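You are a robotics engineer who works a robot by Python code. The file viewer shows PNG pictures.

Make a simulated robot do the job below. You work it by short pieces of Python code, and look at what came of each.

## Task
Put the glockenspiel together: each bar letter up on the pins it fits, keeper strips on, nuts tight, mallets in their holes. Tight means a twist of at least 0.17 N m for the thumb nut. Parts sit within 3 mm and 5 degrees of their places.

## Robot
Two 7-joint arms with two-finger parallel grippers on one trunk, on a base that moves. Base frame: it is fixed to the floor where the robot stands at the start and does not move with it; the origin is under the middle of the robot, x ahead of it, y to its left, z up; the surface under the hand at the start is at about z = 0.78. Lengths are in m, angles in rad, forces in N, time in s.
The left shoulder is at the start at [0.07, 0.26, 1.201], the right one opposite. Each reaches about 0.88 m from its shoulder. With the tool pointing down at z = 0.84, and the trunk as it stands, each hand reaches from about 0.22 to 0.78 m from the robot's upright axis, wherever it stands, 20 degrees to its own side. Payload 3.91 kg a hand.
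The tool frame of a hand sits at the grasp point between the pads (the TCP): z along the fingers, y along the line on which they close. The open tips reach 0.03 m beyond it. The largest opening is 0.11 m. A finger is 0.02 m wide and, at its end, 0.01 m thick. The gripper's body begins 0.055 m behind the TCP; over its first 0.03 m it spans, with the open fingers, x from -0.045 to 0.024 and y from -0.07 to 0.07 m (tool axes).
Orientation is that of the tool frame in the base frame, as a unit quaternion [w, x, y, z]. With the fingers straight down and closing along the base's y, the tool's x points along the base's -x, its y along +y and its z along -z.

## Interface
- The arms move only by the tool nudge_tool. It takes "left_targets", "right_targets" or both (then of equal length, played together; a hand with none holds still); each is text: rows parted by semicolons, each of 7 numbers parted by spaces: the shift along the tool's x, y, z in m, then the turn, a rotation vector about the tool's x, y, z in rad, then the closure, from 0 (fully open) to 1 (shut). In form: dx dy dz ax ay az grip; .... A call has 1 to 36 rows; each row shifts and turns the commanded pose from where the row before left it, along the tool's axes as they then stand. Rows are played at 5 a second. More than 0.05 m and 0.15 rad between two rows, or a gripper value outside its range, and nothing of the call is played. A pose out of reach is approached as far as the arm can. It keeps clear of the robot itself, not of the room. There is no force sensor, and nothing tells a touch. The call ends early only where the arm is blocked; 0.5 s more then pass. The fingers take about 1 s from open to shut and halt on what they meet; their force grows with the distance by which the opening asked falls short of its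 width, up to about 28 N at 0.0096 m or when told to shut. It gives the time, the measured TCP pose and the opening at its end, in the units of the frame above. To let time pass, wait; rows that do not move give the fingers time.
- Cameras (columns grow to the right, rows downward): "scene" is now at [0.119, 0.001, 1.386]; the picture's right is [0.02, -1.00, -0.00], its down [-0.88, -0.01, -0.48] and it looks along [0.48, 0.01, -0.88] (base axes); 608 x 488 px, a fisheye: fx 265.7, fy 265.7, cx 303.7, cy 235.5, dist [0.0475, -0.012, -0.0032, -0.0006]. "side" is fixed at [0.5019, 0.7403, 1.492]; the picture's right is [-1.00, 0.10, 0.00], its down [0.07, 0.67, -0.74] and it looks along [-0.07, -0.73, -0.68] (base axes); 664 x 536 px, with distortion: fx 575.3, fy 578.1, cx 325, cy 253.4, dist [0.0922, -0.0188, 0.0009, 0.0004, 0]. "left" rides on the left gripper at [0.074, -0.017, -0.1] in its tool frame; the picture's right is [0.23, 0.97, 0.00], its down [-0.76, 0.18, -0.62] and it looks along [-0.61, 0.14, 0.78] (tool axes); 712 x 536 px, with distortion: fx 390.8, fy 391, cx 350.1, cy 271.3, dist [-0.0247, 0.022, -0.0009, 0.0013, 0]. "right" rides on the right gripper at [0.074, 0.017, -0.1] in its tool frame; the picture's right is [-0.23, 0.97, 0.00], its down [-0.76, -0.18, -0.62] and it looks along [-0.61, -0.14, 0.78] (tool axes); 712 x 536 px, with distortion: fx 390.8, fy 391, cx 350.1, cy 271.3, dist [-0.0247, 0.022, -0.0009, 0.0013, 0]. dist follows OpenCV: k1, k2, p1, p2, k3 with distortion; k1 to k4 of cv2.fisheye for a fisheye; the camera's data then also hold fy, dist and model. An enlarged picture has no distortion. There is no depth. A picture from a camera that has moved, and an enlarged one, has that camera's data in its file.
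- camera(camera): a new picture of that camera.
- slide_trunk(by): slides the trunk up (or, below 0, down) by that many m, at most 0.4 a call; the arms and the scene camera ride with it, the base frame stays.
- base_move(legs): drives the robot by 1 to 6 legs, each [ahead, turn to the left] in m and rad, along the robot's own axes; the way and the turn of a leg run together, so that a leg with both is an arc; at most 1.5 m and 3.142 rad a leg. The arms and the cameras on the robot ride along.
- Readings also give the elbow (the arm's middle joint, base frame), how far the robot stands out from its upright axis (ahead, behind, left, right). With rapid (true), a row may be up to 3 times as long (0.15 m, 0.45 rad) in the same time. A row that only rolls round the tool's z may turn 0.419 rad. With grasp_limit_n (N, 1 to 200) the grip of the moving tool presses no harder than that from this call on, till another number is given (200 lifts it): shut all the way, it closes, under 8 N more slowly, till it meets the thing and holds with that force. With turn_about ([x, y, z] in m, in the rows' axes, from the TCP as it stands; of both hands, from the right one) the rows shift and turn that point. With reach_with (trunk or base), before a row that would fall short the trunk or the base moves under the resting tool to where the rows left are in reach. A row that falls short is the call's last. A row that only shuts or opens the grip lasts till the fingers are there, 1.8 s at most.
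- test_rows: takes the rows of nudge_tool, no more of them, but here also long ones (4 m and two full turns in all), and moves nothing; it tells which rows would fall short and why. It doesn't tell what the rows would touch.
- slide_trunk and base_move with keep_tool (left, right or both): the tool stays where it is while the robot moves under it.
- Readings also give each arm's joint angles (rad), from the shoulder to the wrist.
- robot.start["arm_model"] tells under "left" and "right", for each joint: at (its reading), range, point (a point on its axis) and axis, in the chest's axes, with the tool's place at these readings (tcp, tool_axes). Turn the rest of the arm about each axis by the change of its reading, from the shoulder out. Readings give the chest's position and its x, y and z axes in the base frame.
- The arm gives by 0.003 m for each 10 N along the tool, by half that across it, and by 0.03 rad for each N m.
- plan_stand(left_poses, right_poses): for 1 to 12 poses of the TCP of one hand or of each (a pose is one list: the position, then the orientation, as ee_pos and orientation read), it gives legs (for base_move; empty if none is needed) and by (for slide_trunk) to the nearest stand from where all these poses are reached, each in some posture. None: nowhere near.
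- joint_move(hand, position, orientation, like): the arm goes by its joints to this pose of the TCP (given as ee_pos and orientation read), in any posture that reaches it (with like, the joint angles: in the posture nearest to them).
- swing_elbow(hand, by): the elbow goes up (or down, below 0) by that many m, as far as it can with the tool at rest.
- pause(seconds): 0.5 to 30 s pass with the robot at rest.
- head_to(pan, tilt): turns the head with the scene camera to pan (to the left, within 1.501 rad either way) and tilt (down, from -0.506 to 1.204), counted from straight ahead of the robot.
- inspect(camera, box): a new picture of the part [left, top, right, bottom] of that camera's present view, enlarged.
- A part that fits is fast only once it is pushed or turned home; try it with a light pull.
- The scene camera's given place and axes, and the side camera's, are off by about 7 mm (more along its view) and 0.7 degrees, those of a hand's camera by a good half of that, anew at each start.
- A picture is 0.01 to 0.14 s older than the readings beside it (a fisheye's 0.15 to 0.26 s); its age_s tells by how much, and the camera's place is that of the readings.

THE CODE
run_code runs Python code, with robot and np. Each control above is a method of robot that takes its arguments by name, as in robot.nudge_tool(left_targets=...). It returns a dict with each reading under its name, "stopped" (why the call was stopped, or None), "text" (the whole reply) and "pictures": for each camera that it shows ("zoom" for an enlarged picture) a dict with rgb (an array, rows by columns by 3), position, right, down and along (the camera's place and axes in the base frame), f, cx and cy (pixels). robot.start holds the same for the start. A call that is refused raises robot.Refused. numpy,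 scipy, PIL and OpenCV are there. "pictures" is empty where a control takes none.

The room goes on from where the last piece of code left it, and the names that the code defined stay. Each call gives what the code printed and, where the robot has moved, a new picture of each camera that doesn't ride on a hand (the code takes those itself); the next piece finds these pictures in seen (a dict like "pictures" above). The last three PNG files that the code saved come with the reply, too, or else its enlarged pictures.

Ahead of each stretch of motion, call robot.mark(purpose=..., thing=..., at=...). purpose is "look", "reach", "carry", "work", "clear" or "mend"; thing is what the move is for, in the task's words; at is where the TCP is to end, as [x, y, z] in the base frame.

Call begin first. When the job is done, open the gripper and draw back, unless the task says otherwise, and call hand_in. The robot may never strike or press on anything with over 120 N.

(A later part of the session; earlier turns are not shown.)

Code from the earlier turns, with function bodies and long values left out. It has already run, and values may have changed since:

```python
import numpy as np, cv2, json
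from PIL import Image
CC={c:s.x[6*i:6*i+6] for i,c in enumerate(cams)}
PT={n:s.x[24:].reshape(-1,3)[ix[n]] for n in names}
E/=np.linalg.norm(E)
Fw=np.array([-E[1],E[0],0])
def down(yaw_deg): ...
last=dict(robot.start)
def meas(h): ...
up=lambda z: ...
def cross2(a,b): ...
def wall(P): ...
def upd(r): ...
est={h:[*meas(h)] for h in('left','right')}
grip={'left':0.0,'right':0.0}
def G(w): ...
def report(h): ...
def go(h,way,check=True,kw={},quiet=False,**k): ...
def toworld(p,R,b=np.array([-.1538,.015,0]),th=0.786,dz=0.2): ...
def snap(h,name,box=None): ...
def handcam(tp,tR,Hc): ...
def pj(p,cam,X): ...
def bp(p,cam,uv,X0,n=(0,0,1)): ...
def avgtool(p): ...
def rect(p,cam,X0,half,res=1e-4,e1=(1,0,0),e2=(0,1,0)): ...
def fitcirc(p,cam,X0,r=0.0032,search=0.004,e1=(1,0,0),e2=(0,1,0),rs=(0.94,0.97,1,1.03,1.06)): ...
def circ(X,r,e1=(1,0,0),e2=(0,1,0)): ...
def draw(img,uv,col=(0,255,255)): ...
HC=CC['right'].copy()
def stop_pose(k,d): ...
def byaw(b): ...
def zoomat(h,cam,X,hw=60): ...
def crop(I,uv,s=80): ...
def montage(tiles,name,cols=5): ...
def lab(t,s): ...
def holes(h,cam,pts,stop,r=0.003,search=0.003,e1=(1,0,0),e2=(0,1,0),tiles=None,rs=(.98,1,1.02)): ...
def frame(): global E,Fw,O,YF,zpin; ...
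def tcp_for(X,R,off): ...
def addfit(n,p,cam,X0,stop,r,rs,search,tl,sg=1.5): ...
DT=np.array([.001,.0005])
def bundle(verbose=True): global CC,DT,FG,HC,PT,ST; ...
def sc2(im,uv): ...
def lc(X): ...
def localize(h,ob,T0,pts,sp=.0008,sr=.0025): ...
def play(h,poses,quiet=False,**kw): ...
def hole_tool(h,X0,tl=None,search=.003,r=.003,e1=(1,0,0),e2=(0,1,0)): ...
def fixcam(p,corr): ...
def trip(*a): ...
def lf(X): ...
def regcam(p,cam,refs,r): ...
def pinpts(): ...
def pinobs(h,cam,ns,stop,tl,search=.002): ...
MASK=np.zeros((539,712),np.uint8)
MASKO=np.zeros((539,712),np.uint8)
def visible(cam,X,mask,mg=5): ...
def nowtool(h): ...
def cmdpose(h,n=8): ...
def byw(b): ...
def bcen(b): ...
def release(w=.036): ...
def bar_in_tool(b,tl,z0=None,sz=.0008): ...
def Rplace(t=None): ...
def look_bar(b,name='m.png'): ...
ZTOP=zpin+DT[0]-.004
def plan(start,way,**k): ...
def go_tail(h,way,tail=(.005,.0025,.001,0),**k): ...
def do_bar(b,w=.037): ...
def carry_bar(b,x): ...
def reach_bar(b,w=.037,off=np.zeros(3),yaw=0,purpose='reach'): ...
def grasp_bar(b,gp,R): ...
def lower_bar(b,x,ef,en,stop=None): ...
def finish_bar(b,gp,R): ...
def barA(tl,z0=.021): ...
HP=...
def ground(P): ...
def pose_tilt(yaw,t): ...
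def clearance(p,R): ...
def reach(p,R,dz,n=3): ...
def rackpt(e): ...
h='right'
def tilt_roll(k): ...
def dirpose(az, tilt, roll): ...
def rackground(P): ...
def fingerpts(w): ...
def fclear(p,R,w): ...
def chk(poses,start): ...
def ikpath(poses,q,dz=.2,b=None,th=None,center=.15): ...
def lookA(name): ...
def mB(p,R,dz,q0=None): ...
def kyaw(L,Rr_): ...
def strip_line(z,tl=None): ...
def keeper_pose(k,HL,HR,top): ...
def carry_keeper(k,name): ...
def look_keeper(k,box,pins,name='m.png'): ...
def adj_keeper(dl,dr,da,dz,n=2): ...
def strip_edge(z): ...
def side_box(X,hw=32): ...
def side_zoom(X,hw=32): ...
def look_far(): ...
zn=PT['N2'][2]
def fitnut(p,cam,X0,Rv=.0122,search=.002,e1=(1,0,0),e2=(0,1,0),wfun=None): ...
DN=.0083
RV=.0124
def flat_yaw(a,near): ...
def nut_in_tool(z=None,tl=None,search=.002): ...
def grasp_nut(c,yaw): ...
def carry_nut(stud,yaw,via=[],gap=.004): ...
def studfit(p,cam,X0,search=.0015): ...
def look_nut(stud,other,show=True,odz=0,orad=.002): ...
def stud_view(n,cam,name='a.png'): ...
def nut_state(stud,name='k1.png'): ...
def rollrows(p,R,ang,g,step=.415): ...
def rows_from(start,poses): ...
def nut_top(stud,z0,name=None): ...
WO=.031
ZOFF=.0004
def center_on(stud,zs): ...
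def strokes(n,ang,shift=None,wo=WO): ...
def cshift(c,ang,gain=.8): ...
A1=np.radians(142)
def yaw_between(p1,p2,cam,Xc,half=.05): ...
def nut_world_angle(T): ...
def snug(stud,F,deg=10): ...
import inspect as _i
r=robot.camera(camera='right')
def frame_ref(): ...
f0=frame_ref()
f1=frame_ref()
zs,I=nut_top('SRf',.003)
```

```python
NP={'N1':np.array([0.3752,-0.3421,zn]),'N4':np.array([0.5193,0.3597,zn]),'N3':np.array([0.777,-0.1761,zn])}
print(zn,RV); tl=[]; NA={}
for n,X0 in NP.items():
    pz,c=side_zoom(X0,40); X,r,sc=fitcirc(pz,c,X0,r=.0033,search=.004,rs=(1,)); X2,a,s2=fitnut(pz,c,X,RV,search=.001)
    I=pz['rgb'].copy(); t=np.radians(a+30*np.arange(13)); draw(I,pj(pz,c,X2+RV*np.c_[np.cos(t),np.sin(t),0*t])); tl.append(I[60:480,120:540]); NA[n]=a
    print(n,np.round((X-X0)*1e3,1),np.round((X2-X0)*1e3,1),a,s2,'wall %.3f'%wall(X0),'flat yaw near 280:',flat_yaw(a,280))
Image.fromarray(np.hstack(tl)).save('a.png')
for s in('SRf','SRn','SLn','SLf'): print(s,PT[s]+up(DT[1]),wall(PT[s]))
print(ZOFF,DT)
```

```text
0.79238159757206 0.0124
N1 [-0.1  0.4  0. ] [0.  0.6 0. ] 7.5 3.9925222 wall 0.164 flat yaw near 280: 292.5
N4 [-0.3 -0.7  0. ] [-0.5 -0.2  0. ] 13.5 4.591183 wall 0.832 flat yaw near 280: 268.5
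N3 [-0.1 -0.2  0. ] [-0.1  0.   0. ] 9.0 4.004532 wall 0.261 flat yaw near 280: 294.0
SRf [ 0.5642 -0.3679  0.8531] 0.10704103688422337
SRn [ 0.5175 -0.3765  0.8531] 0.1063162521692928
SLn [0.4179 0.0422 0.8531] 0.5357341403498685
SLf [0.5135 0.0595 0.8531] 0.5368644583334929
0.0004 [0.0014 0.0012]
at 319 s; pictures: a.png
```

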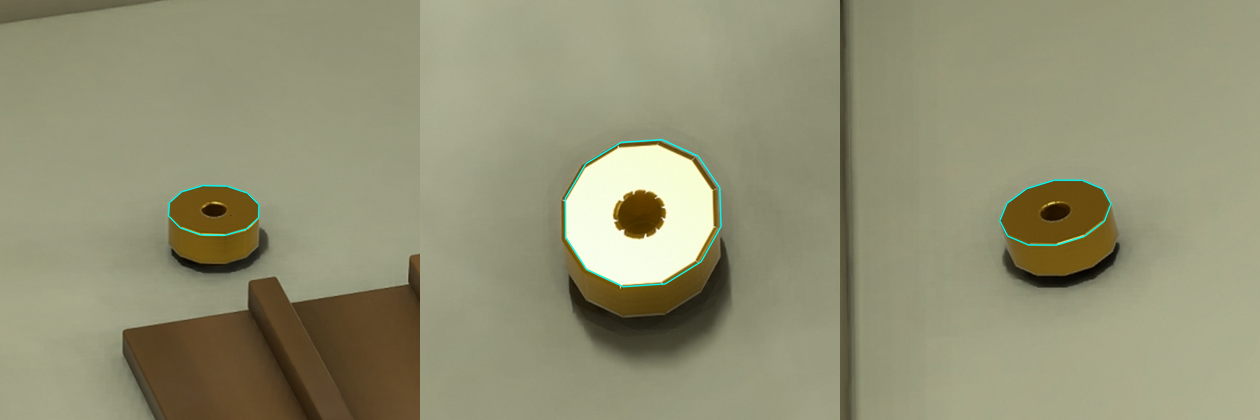

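```python
def grasp_nut(c,yaw,via=[],g=G(.037),vl=None):
    R=down(yaw); gp=c+up(.03-DN); e=est[h]
    robot.mark(purpose='reach',thing='thumb nut',at=list(gp))
    k={} if vl is None else {'vl':vl}
    go(h,via+[(gp+up(.04),R,g,.02),(gp+up(.016),R,g)],acc=3,**k)
    p,T=nowtool(h); cam=handcam(*T,HC); tl=[]; pts={'n':c}; ob=holes(h,cam,pts,'x',r=.0033,tiles=tl); T,d,rs_=localize(h,ob,T,pts); est[h]=[*T]; off=T[1].inv().apply(c-T[0]); print(np.round(d*1e3,1),np.round(off*1e3,1))
    montage(tl,'m.png'); assert np.linalg.norm(off[:2])<.005
    go(h,[(np.r_[gp[:2],T[0][2]-.006],R,g,.003),(gp,R,g)],vl=.012,acc=2,quiet=True); play(h,[(gp,R,1.),(gp,R,1.)],grasp_limit_n=16)
    p,T=nowtool(h); z=T[0][2]-zn; tl=[]; r=nut_in_tool(z,tl); print('nut in tool',r); Image.fromarray(tl[0]).save('a.png'); est[h]=[*T]; return r[0]
e=est[h]
nT_=grasp_nut(NP['N1'],262.5,via=[(e[0]+up(.016),e[1],G(WO),.004),(e[0]+up(.035)+np.array([-.01,.002,0]),e[1],G(.037),.015),(np.array([.43,-.35,.905]),down(260),G(.037),.03)])
```

```text
t 321.4 right meas [ 0.3745 -0.3427  0.8307] meas-est mm [-0.7 -0.6  0.6] deg [-0.02 -0.32  0.37] w 0.0367 elbow wall 0.159 q [ 0.79  1.92 -2.34  1.92 -0.04 -0.11 -2.46] chest z 1.2701
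[ 0.6  0.2 -0.2  0.1 -0.2 -0. ] [ 1.1 -0.2 37.4]
t 323.8 right meas [ 0.3756 -0.3408  0.8151] meas-est mm [0.4 1.3 1. ] deg [ 0.1   0.24 -0.04] w 0.0242 elbow wall 0.165 q [ 0.74  1.84 -2.36  1.88  0.04 -0.11 -2.41] chest z 1.2732
nut in tool (array([-0.0009,  0.    ,  0.0216]), array([-0.0009,  0.    ,  0.0216]), np.float64(15.0), np.float32(3.438217))
at 324 s; pictures: scene, side, m.png, a.png
```

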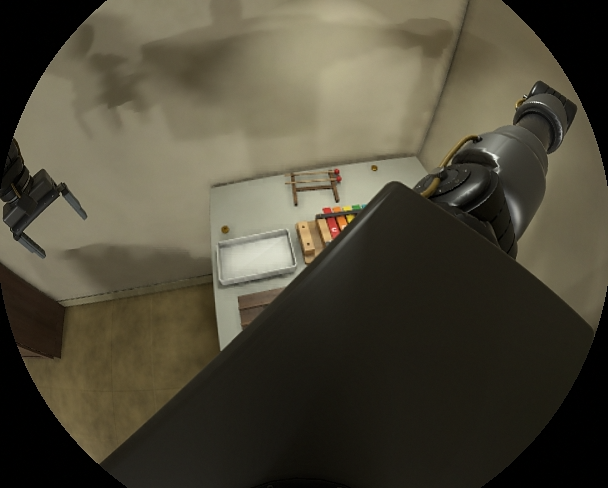

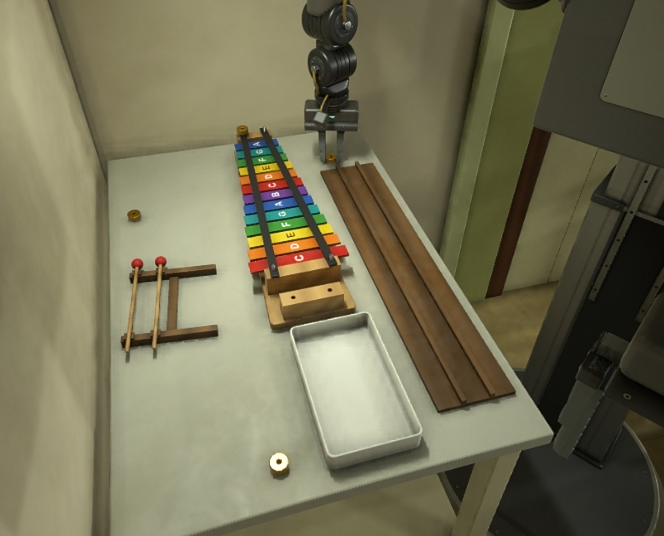

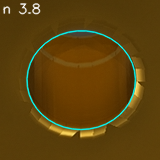

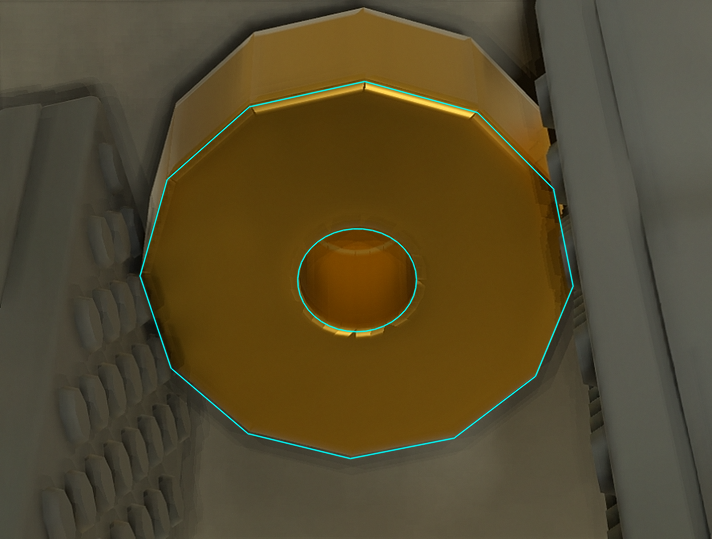

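```python
r=upd(robot.camera(camera='right')); print(r['right_grip_width'],r['time_s']); Image.fromarray(r['pictures']['right']['rgb']).save('r.png')
pz,c=side_zoom(NP['N1'],30); Image.fromarray(pz['rgb']).save('a.png'); print(r['text'][:600])
```

```text
Traceback (most recent call last):
  File "code111", line 1, in <module>
    r=upd(robot.camera(camera='right')); print(r['right_grip_width'],r['time_s']); Image.fromarray(r['pictures']['right']['rgb']).save('r.png')
                                               ~^^^^^^^^^^^^^^^^^^^^
KeyError: 'right_grip_width'
at 324 s; pictures: none, as the robot has not moved
```

```python
r=robot.camera(camera='right'); print(r['text'][:900]); Image.fromarray(r['pictures']['right']['rgb']).save('r.png')
pz,c=side_zoom(NP['N1'],30); Image.fromarray(pz['rgb']).save('a.png')
```

```text
taken
at 324 s; pictures: r.png, a.png
```

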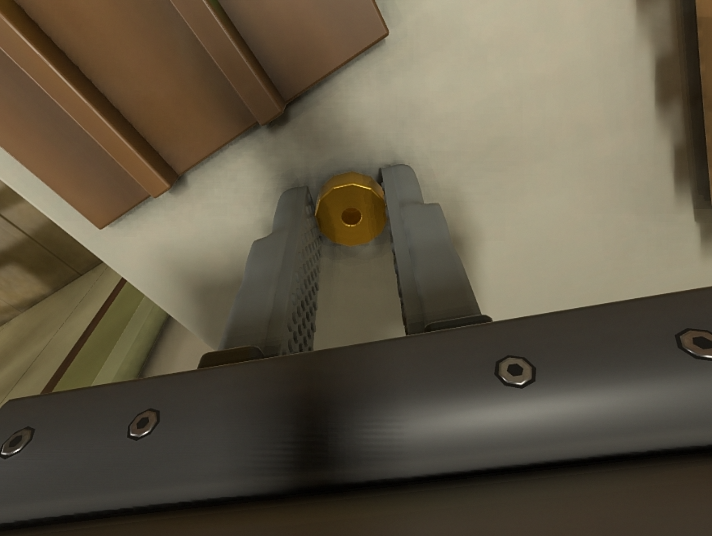

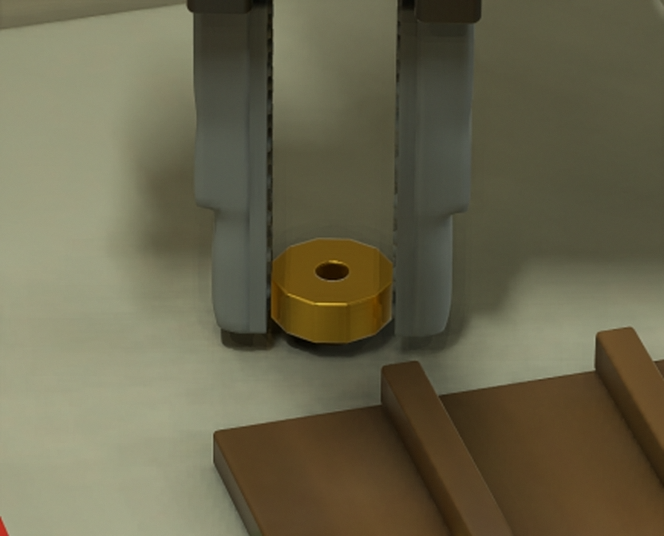

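```python
carry_nut('SRn',287,via=[(np.array([.44,-.356,.902]),down(275),1.,.03)],gap=.005)
nut_state('SRn')
p,T=nowtool(h); cam=handcam(*T,HC); Image.fromarray(p['rgb']).save('r.png')
# reference: the bore of the tight nut next to it
Nf=PT['SRf']+up(DT[1]+.0029); ph=zoomat(h,cam,Nf); X,r,sc=fitcirc(ph,cam,Nf,r=.0033,search=.003,rs=(1,)); I=ph['rgb'].copy(); draw(I,pj(ph,cam,circ(X,.0033))); Image.fromarray(I).save('a.png'); print('SRf nut seen at',lf(X-Nf),sc)
```

```text
19 every row is in reach
t 327.8 right meas [ 0.517  -0.3765  0.8912] meas-est mm [-0.2 -0.9  1.5] deg [-0.2  -0.28 -0.33] w 0.0241 elbow wall 0.187 q [ 0.38  1.92 -1.74  1.6  -0.24  0.29 -2.77] chest z 1.2709
cmd top 15.0 | readings [ 1.3 -0.2 16. ] | side top 16.1 | in tool [-0.9  0.  21.6] angle 15.0 w 0.0241 J7 -2.77
SRf nut seen at [0.9 0.4 0. ] 4.6628404
at 328 s; pictures: scene, side, k1.png, r.png, a.png
```

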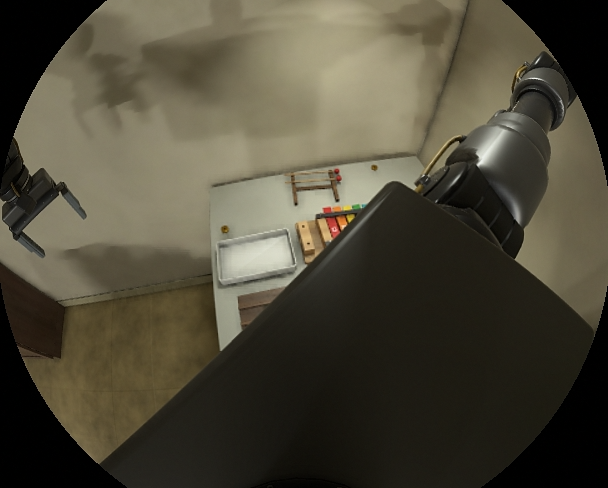

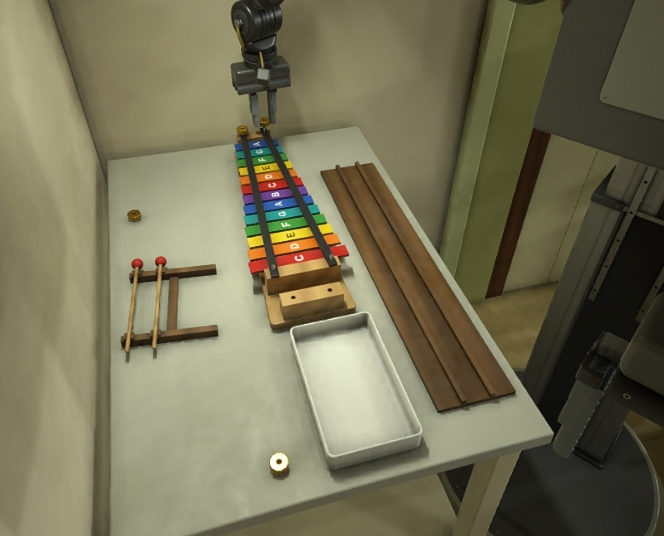

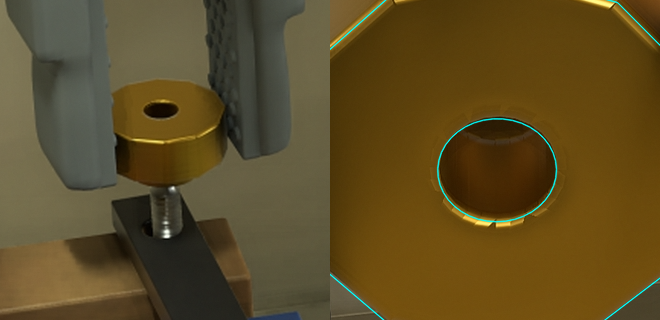

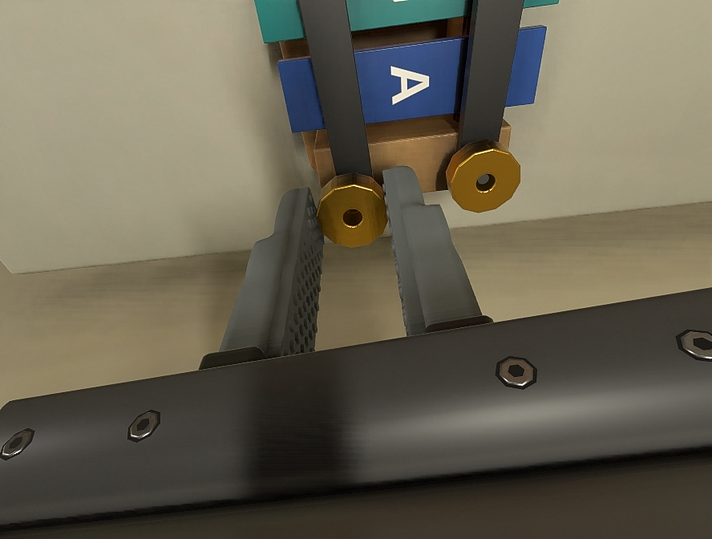

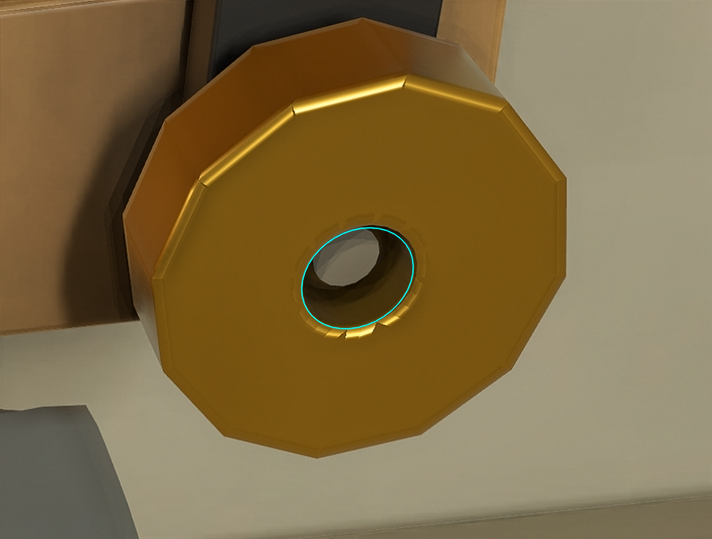

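```python
e=est[h]; q=e[0]-.0002*E+.0003*Fw
robot.mark(purpose='carry',thing='thumb nut',at=list(q-up(.0075)))
play(h,[(q-up(z),e[1],1.) for z in(.0008,.002,.0032,.0044,.0056,.0068,.0075)]); nut_state('SRn')
```

```text
t 329.4 right meas [ 0.5168 -0.3764  0.8831] meas-est mm [-0.7 -1.1  0.9] deg [-0.39 -0.14 -0.33] w 0.0242 elbow wall 0.185 q [ 0.38  1.9  -1.74  1.59 -0.23  0.28 -2.76] chest z 1.2709
cmd top 7.5 | readings [ 1.4 -0.2  8.1] | side top 7.1 | in tool [-0.5  0.1 21.6] angle 15.0 w 0.0242 J7 -2.765
at 329 s; pictures: scene, side, k1.png
```

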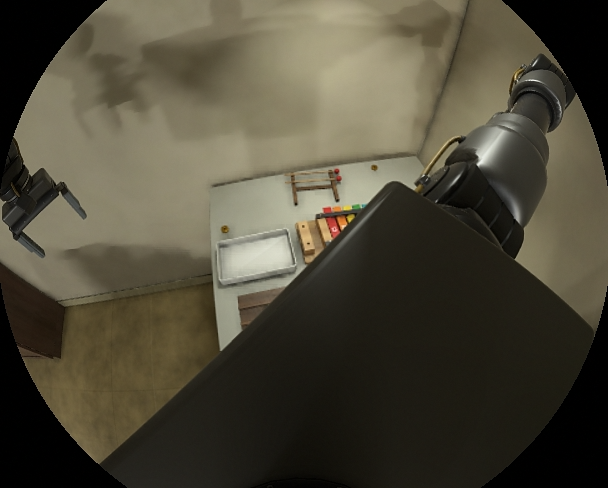

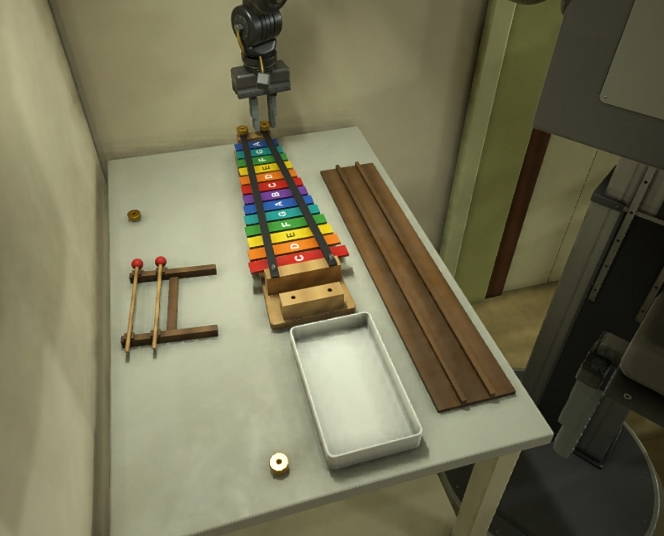

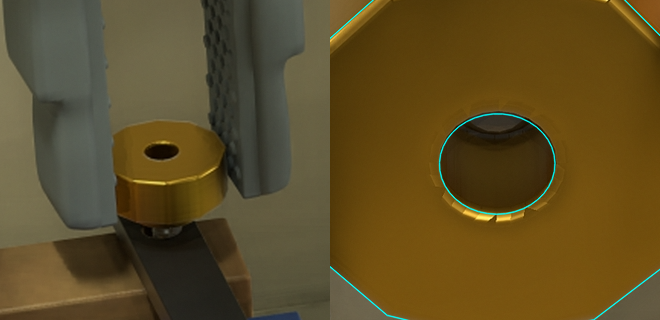

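```python
e=est[h]; q=e[0]-up(.0012); robot.mark(purpose='work',thing='thumb nut',at=list(q))
ps=[(q,e[1],1.)]+rollrows(q,e[1],np.radians(139),1.); R2=ps[-1][1]
play(h,ps); zs,I=nut_top('SRn',.007); print('side top',zs); Image.fromarray(I).save('a.png')
```

```text
t 331.3 right meas [ 0.5185 -0.3765  0.8831] meas-est mm [ 1.  -1.2  2.1] deg [-0.14 -0.08 -0.3 ] w 0.0241 elbow wall 0.160 q [ 0.89  1.94 -1.94  1.56 -0.56  0.23 -0.52] chest z 1.2729
side top 0.009285570543326127
at 331 s; pictures: scene, side, a.png
```

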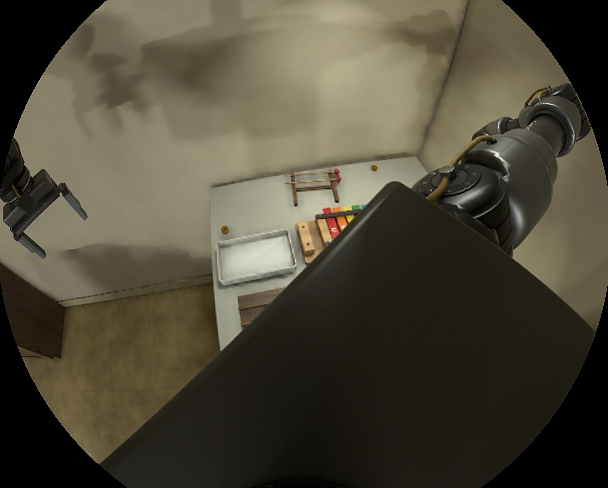

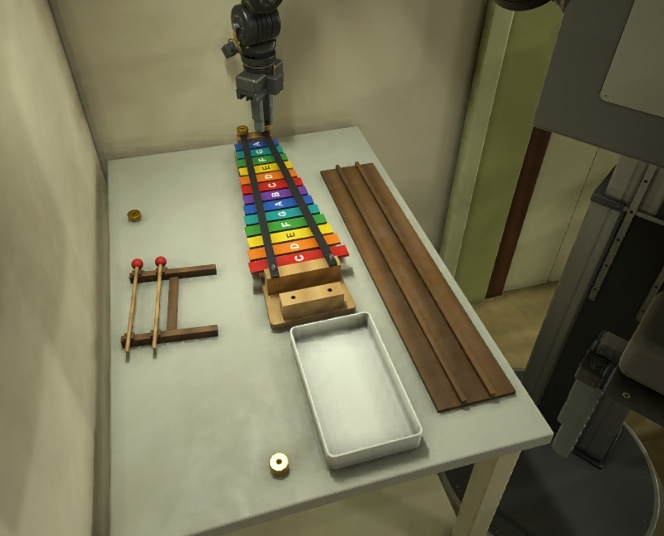

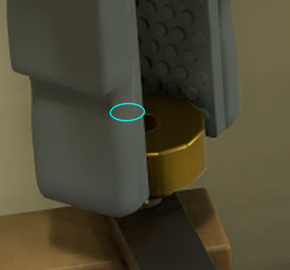

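```python
e=est[h]; q=e[0]+up(.0004)
play(h,[(e[0],e[1],G(WO))]+rollrows(q,e[1],-A1,G(WO)))
zs,I=nut_top('SRn',.007); print('side top %.2f'%(zs*1e3)); Image.fromarray(I).save('a.png'); c=center_on('SRn',zs); print(A1)
```

```text
t 333.5 right meas [ 0.5178 -0.3756  0.8818] meas-est mm [ 0.3 -0.3  0.4] deg [ 0.09 -0.07  0.04] w 0.0311 elbow wall 0.184 q [ 0.38  1.9  -1.74  1.59 -0.22  0.29 -2.82] chest z 1.2693
side top 6.72
   nut in tool [-1.6 -0.7 22.1] angle 12.0 score 4.9
2.478367537831948
at 333 s; pictures: scene, side, a.png
```

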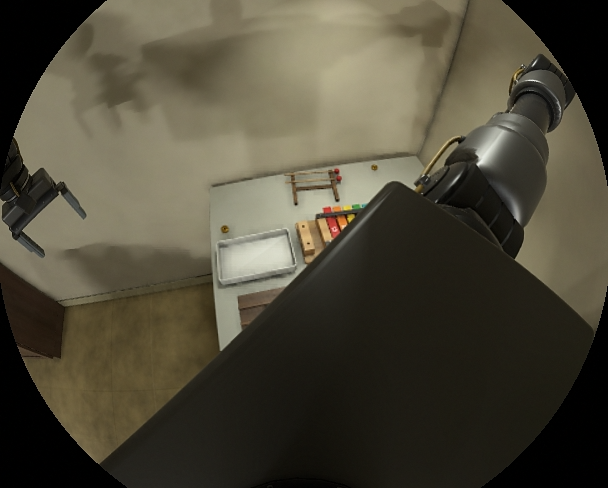

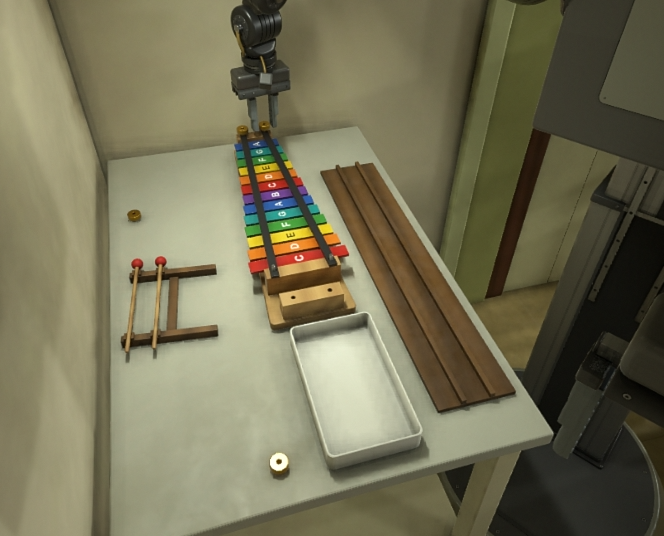

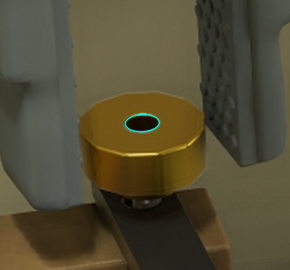

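```python
robot.mark(purpose='work',thing='thumb nut',at=list(est[h][0]-up(.002)))
strokes(4,A1,cshift(c,A1))
zs,I=nut_top('SRn',.005); print('side top %.2f'%(zs*1e3)); Image.fromarray(I).save('a.png'); c=center_on('SRn',zs)
f1=frame_ref(); print({k:np.round((f1[k]-PT[k])*1e3,1) for k in f0})
```

```text
t 349.9 right meas [ 0.5176 -0.3773  0.8823] meas-est mm [ 0.2 -0.6  2.3] deg [-0.13 -0.19  0.2 ] w 0.0305 elbow wall 0.187 q [ 0.38  1.89 -1.75  1.58 -0.22  0.29 -2.83] chest z 1.2713
side top 5.23
   nut in tool [ 0.6  0.2 22.7] angle 16.5 score 4.8
{'MHf': array([0. , 0.2, 0. ]), 'MHn': array([-0.1,  0.3,  0. ])}
at 350 s; pictures: scene, side, a.png
```

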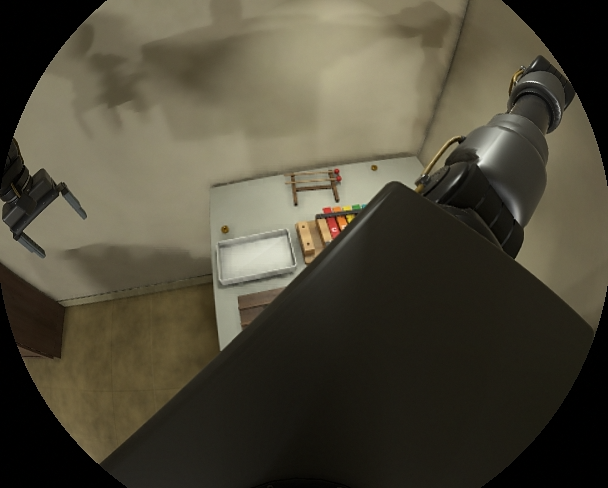

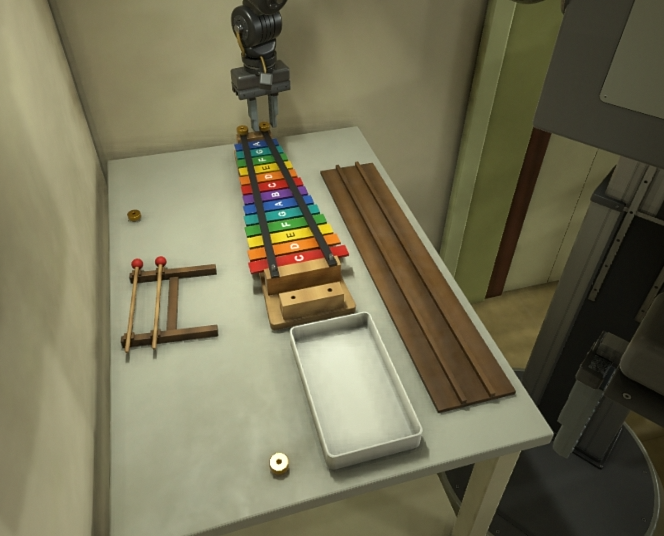

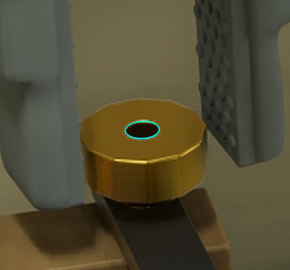

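```python
strokes(5,A1,cshift(c,A1))
zs,I=nut_top('SRn',.0035); print('side top %.2f'%(zs*1e3)); Image.fromarray(I).save('a.png'); c=center_on('SRn',zs)
f1=frame_ref(); print({k:np.round((f1[k]-PT[k])*1e3,1) for k in f0})
```

```text
t 371.1 right meas [ 0.5186 -0.3773  0.8781] meas-est mm [ 1.2 -1.1  0.9] deg [-0.13 -0.19 -0.05] w 0.0304 elbow wall 0.185 q [ 0.37  1.89 -1.75  1.57 -0.21  0.29 -2.82] chest z 1.2707
side top 3.33
   nut in tool [ 0.4 -0.7 21.1] angle 16.5 score 4.9
{'MHf': array([0. , 0.2, 0. ]), 'MHn': array([-0.1,  0.3,  0. ])}
at 371 s; pictures: scene, side, a.png
```

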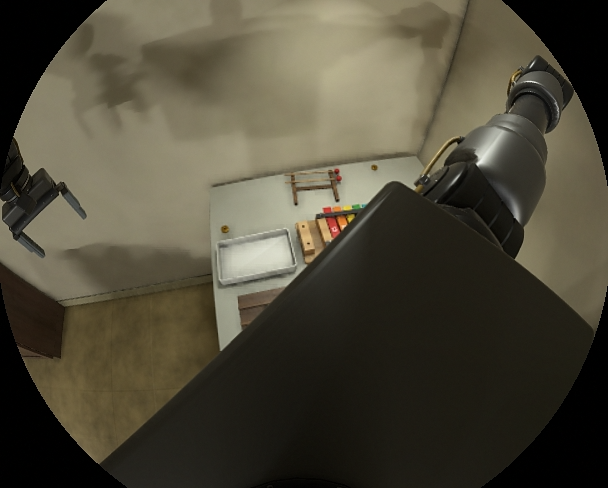

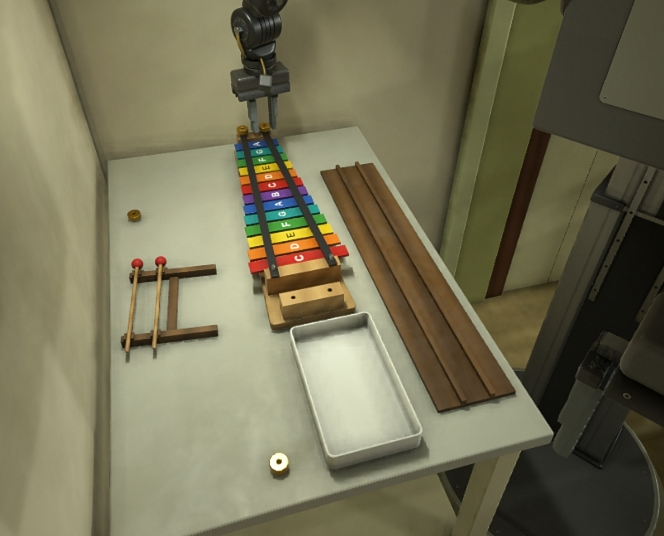

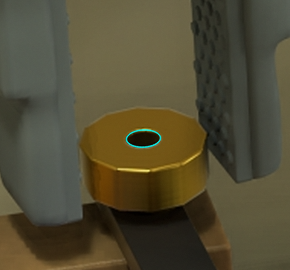

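```python
def finish(stud,F,deg,shift=np.zeros(3),slow=40):
    e=est[h]; p0,T0=nowtool(h); a0=nut_world_angle(T0); q=e[0]+shift; ps=[]
    if np.linalg.norm(shift)>3e-4: ps.append((q,e[1],grip[h]))
    ps.append((q,e[1],1.))
    if deg>slow: ps+=rollrows(q,e[1],np.radians(deg-slow),1.,step=.33)
    ps+=rollrows(q,ps[-1][1],np.radians(min(deg,slow)),1.,step=.14)
    play(h,ps,quiet=True,grasp_limit_n=F)
    p1,T1=nowtool(h); j1=last['right_joint angles'][6]; w=last['right_grip_width']
    e=est[h]; play(h,[(e[0],e[1],G(WO))]); p2,T2=nowtool(h); a2=nut_world_angle(T2)
    d,cc=yaw_between(p1,p2,handcam(*T1,HC),np.r_[(T1[0]+T1[1].apply([.03,0,0]))[:2],ZTOP+.004])
    print('nut angle %.1f -> %.1f (free turn would give %.1f) | spring-back %.4f rad (cc %.3f) = %.2f N m | J7 %.3f -> %.3f | w'%(a0,a2,(a0-deg)%30,d,cc,-d/.03,j1,last['right_joint angles'][6]),w); return d
robot.mark(purpose='work',thing='thumb nut',at=list(est[h][0]))
d=finish('SRn',25,100,cshift(c,0))
f1=frame_ref(); print({k:np.round((f1[k]-PT[k])*1e3,1) for k in f0})
zs,I=nut_top('SRn',.003); print('side top %.2f'%(zs*1e3)); Image.fromarray(I).save('a.png')
```

```text
t 374.9 right meas [ 0.5166 -0.3754  0.8788] meas-est mm [-0.1  0.7  1.1] deg [ 0.01 -0.11 -0.02] w 0.0311 elbow wall 0.171 q [ 0.69  1.91 -1.88  1.57 -0.41  0.26 -1.18] chest z 1.2712
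nut angle 3.5 -> 8.5 (free turn would give 23.5) | spring-back 0.0018 rad (cc 0.993) = -0.06 N m | J7 -1.180 -> -1.180 | w 0.0229
{'MHf': array([0. , 0.1, 0. ]), 'MHn': array([-0.1,  0.3,  0. ])}
side top 4.18
at 375 s; pictures: scene, side, a.png
```

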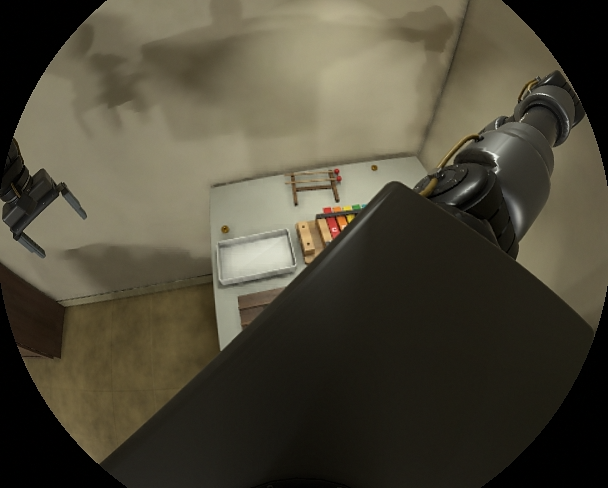

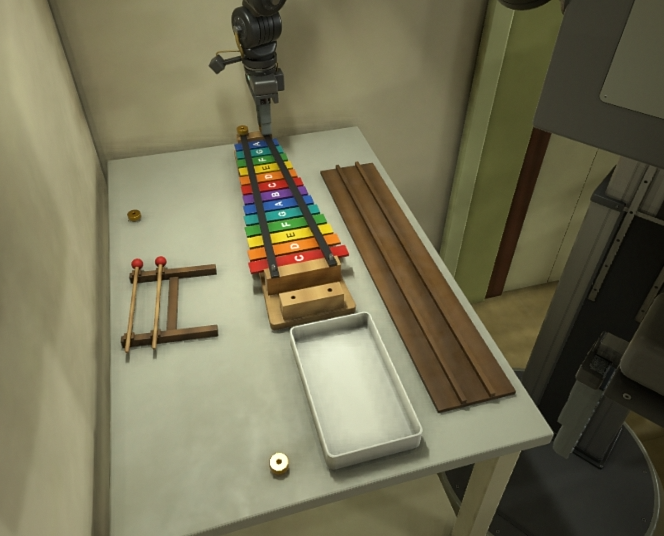

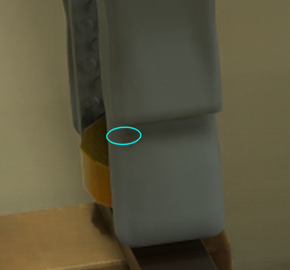

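```python
def twist(F,degs):
    e=est[h]; p0,T0=nowtool(h); print('open: nut %.1f'%nut_world_angle(T0))
    play(h,[(e[0],e[1],1.)],quiet=True,grasp_limit_n=F); p,T=nowtool(h); j0=last['right_joint angles'][6]; print('shut: nut %.1f w %.4f J7 %.3f'%(nut_world_angle(T),last['right_grip_width'],j0))
    for dg in degs:
        e=est[h]; play(h,rollrows(e[0],e[1],np.radians(dg),1.,step=.12),quiet=True); p1,T1=nowtool(h); j1=last['right_joint angles'][6]
        print('+%d: nut %.1f w %.4f J7 %.3f  yaw lag %.2f deg'%(dg,nut_world_angle(T1),last['right_grip_width'],j1,np.degrees((T1[1]*est[h][1].inv()).as_rotvec()[2])))
    return p1,T1
def letgo(p1,T1):
    j1=last['right_joint angles'][6]; e=est[h]; play(h,[(e[0],e[1],G(WO))],quiet=True); p2,T2=nowtool(h); a2=nut_world_angle(T2)
    d,cc=yaw_between(p1,p2,handcam(*T1,HC),np.r_[(T1[0]+T1[1].apply([.03,0,0]))[:2],ZTOP+.004])
    print('open: nut %.1f | spring-back %.4f rad (cc %.3f) = %.2f N m | J7 %.3f -> %.3f'%(a2,d,cc,-d/.03,j1,last['right_joint angles'][6])); return d
robot.mark(purpose='work',thing='thumb nut',at=list(est[h][0]))
p1,T1=twist(25,[20]); Image.fromarray(p1['rgb']).save('r.png')
```

```text
open: nut 8.5
shut: nut 8.4 w 0.0229 J7 -1.180
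+20: nut 7.9 w 0.0239 J7 -0.859  yaw lag -0.11 deg
at 377 s; pictures: scene, side, r.png
```

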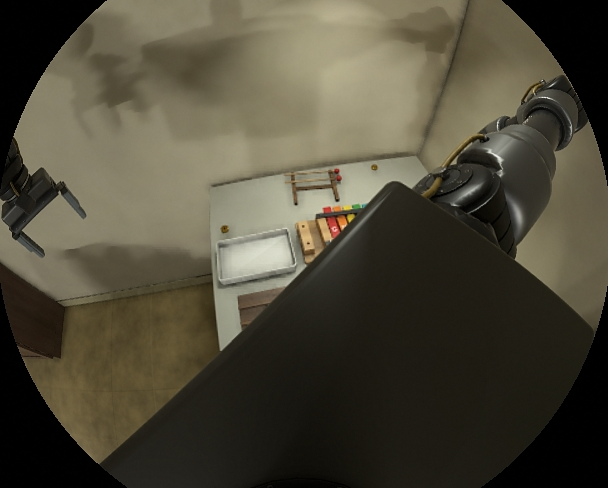

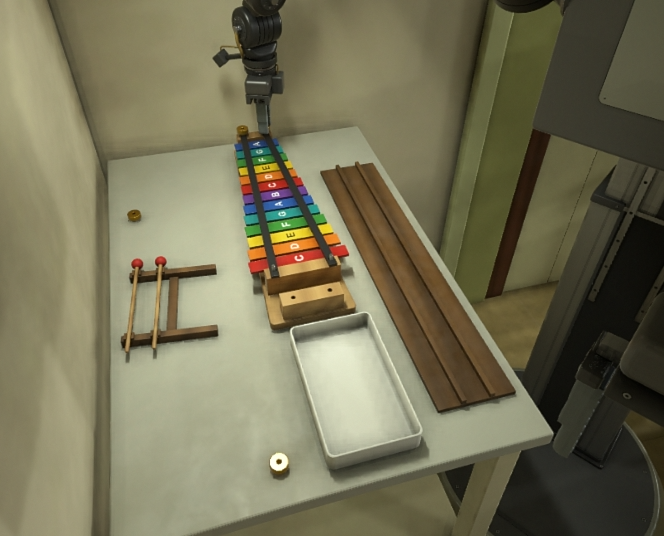

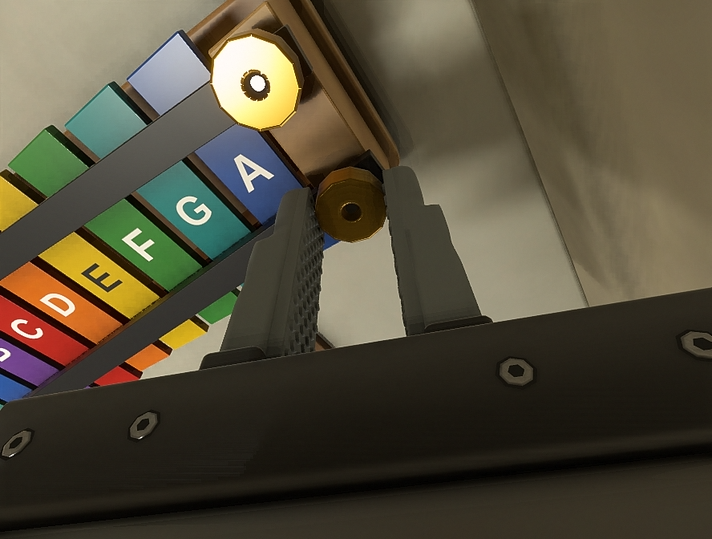

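```python
robot.mark(purpose='clear',thing='thumb nut',at=list(est[h][0]))
d=letgo(p1,T1); report(h)
```

```text
open: nut 7.9 | spring-back -0.0000 rad (cc 0.998) = 0.00 N m | J7 -0.859 -> -0.859
t 377.6 right meas [ 0.5168 -0.3758  0.8787] meas-est mm [0.1 0.3 1. ] deg [-0.11  0.01 -0.1 ] w 0.0311 elbow wall 0.165 q [ 0.77  1.92 -1.9   1.56 -0.47  0.25 -0.86] chest z 1.2687
at 378 s; pictures: scene, side, 1101_zoom.png, 1102_zoom.png
```

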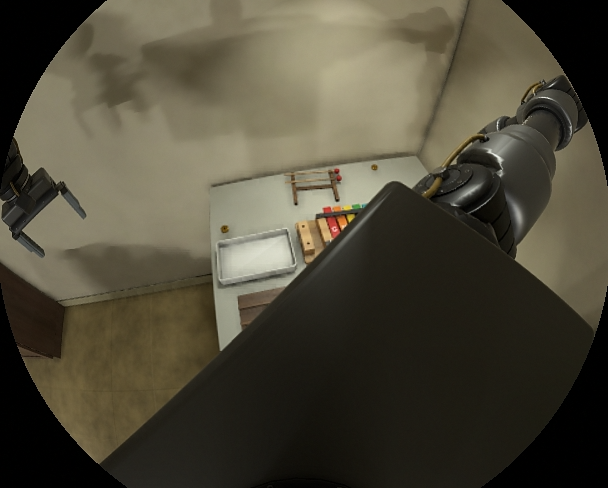

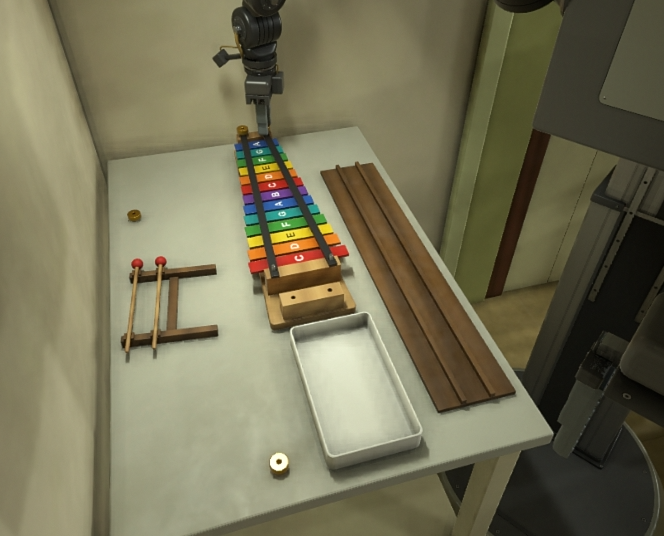

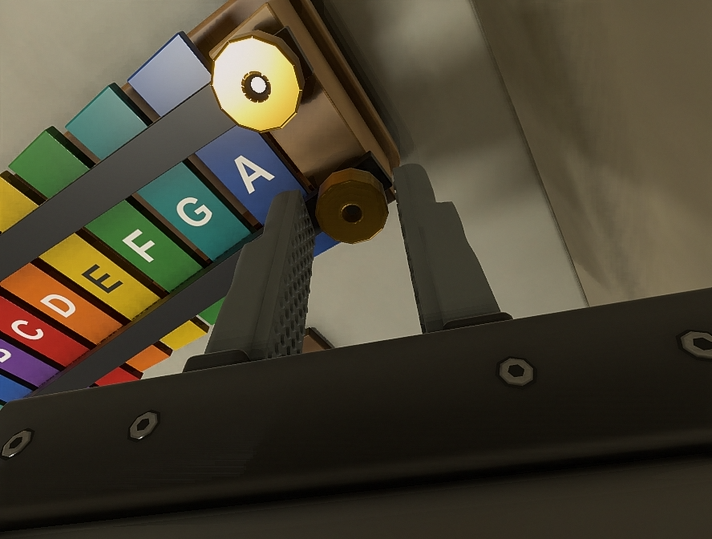

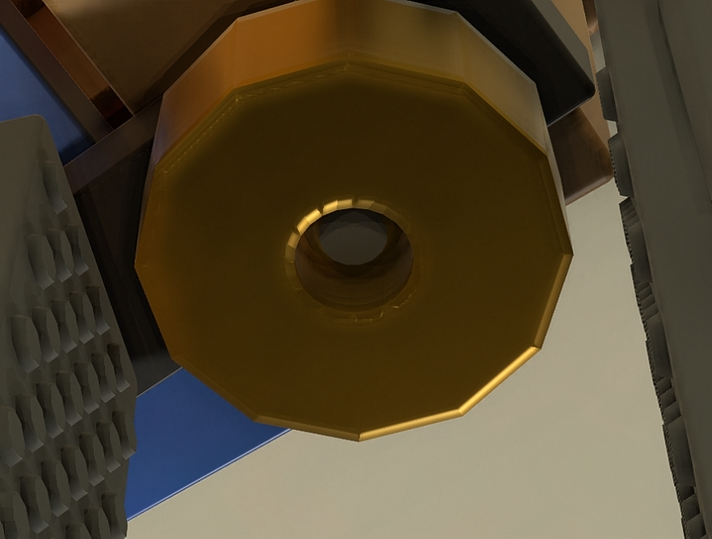

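```python
print(CC.keys(), HP.shape, HP.min(0),HP.max(0))
pz=robot.inspect(camera='side',box=[0,0,220,240])['pictures']['zoom']; cs=fixcam(pz,CC['side']); pzs=pz
I=np.clip((pz['rgb'].astype(float)-60)*2,0,255).astype(np.uint8); Image.fromarray(I).save('a.png')
pz=robot.inspect(camera='scene',box=[330,20,500,190])['pictures']['zoom']; pzc=pz
I=np.clip((pz['rgb'].astype(float)-40)*2,0,255).astype(np.uint8); Image.fromarray(I).save('b.png')
pz=robot.inspect(camera='side',box=[0,260,220,536])['pictures']['zoom']; pzs2=pz
I=np.clip((pz['rgb'].astype(float)-20)*1.5,0,255).astype(np.uint8); Image.fromarray(I).save('c.png')
```

```text
dict_keys(['side', 'scene', 'right', 'left']) (30, 3) [-0.05 -0.07 -0.19] [ 0.112  0.07  -0.055]
at 378 s; pictures: a.png, b.png, c.png
```

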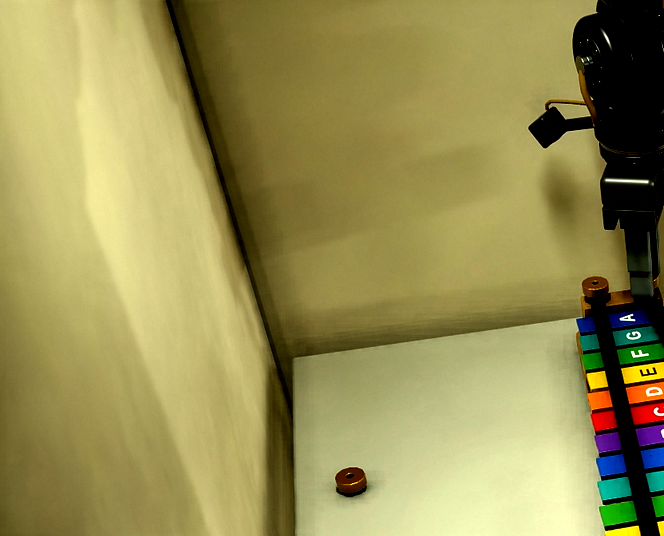

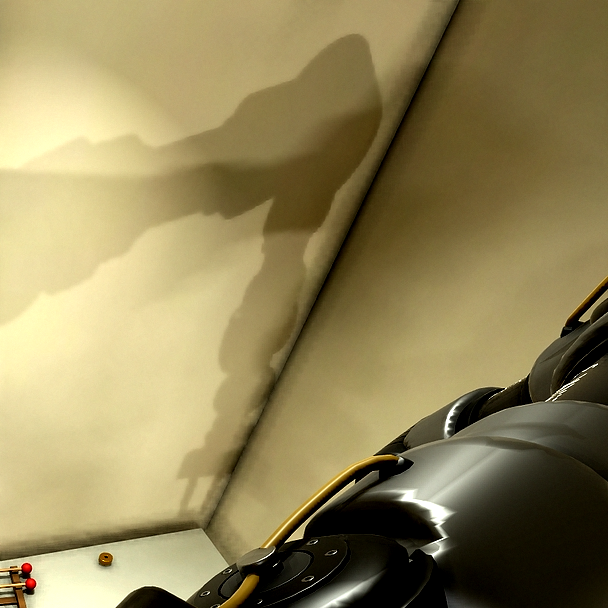

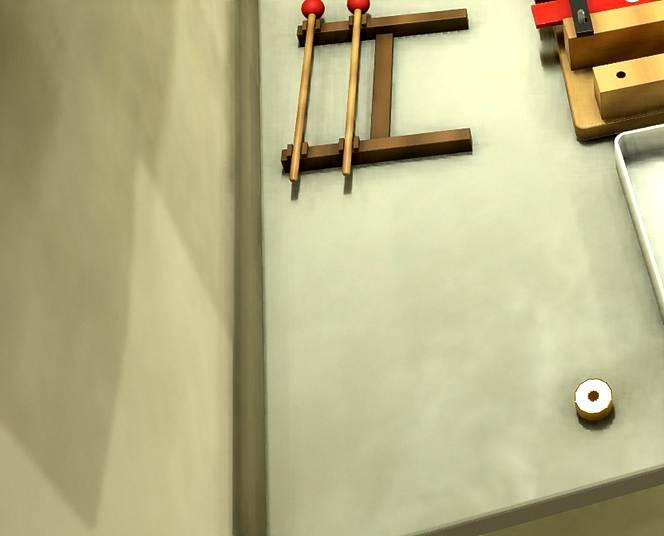

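```python
def darkline(p,rows,guess,hw=14):
    g=cv2.GaussianBlur(p['rgb'].astype(np.float32).mean(2),(0,0),1.2); out=[]
    for v in rows:
        u0=int(guess(v)); out.append((u0-hw+np.argmin(g[v,u0-hw:u0+hw]),v))
    return np.array(out,float)
L1=darkline(pzs,range(10,360,25),lambda v:168+(v/400)*(290-168)); L2=darkline(pzc,range(10,480,30),lambda v:460+(v/527)*(205-460))
cc_=fixcam(pzc,CC['scene'])
def az(p,c,L):
    d=np.c_[(L[:,0]-p['cx'])/p['f'],(L[:,1]-p['cy'])/p['f'],np.ones(len(L))]@c[1]; return np.arctan2(d[:,1],d[:,0])
a1=az(pzs,cs,L1); a2=az(pzc,cc_,L2); print(np.degrees(a1).round(2),np.degrees(a2).round(2))
d1=np.array([np.cos(a1.mean()),np.sin(a1.mean())]); d2=np.array([np.cos(a2.mean()),np.sin(a2.mean())])
t=np.linalg.solve(np.c_[d1,-d2],(cc_[0]-cs[0])[:2]); corner=cs[0][:2]+d1*t[0]; print('corner',corner)
Z0=[0,0,.780]; tc=bp(pzs,cs,(293.5,358),Z0); cs2=fixcam(pzs2,CC['side']); t1=bp(pzs2,cs2,(258.5,5),Z0); t2=bp(pzs2,cs2,(267,530),Z0); t3=bp(pzs,cs,(578,318),Z0); print(tc,t1,t2,t3)
dr=(t2-tc)[:2]; dr/=np.linalg.norm(dr); nf=np.array([dr[1],-dr[0]]); print('edge dir',np.degrees(np.arctan2(dr[1],dr[0])),'normal',nf)
print('table edge to wall',(corner-tc[:2])@nf,'N3 to wall',(corner-NP['N3'][:2])@nf,'far ball',(corner-PT['MBf'][:2])@nf,'far tip',(corner-PT['MTf'][:2])@nf)
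def farwall(P): return (corner-np.asarray(P)[...,:2])@nf
```

```text
[-71.41 -71.39 -71.41 -71.39 -71.41 -71.39 -71.41 -71.39 -71.4  -71.38 -71.4  -71.42 -71.4  -71.42] [-33.04 -33.01 -33.03 -33.   -33.03 -32.99 -33.02 -33.05 -33.01 -33.04 -33.07 -33.03 -33.06 -33.02 -32.88 -32.82]
corner [ 0.8886 -0.414 ]
[ 0.8621 -0.3849  0.78  ] [ 0.8043 -0.0537  0.78  ] [0.7195 0.4204 0.78  ] [ 0.5885 -0.4326  0.78  ]
edge dir 100.04274973801952 normal [0.9847 0.1744]
table edge to wall 0.021081252093198336 N3 to wall 0.06844075256188578 far ball 0.07042112557518071 far tip 0.04803999386665201
at 378 s; pictures: none, as the robot has not moved
```

```python
pz=robot.inspect(camera='side',box=[180,0,340,150])['pictures']['zoom']; c=fixcam(pz,CC['side']); I=np.clip(pz['rgb']*1.6,0,255).astype(np.uint8)
p,R=meas(h); n3=np.r_[nf,0]
for off,col in((0,(255,255,255)),(.045,(0,255,255)),(-.045,(0,255,255)),(.068,(255,0,0)),(-.068,(255,0,0))):
    draw(I,pj(pz,c,np.array([p+n3*off+up(z) for z in np.linspace(-.03,.3,20)])),col)
for z in(.055,.085,.135,.19,.26): draw(I,pj(pz,c,np.array([p+n3*o+up(z) for o in(-.07,0,.07)])),(255,255,0))
Image.fromarray(I).save('a.png'); print(HP)
```

```text
[[-0.045  -0.07   -0.055 ]
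 [-0.045  -0.07   -0.085 ]
 [-0.045   0.07   -0.055 ]
 [-0.045   0.07   -0.085 ]
 [ 0.024  -0.07   -0.055 ]
 [ 0.024  -0.07   -0.085 ]
 [ 0.024   0.07   -0.055 ]
 [ 0.024   0.07   -0.085 ]
 [ 0.088  -0.003  -0.085 ]
 [ 0.088   0.043  -0.085 ]
 [ 0.112  -0.003  -0.116 ]
 [ 0.112   0.043  -0.116 ]
 [ 0.085  -0.003  -0.14  ]
 [ 0.085   0.043  -0.14  ]
 [ 0.05    0.     -0.12  ]
 [ 0.05    0.     -0.19  ]
 [ 0.0354  0.0353 -0.12  ]
 [ 0.0354  0.0353 -0.19  ]
 [ 0.      0.05   -0.12  ]
 [ 0.      0.05   -0.19  ]
 [-0.0353  0.0354 -0.12  ]
 [-0.0353  0.0354 -0.19  ]
 [-0.05    0.0001 -0.12  ]
 [-0.05    0.0001 -0.19  ]
 [-0.0354 -0.0353 -0.12  ]
 [-0.0354 -0.0353 -0.19  ]
 [-0.0001 -0.05   -0.12  ]
 [-0.0001 -0.05   -0.19  ]
 [ 0.0353 -0.0355 -0.12  ]
 [ 0.0353 -0.0355 -0.19  ]]
at 378 s; pictures: a.png
```

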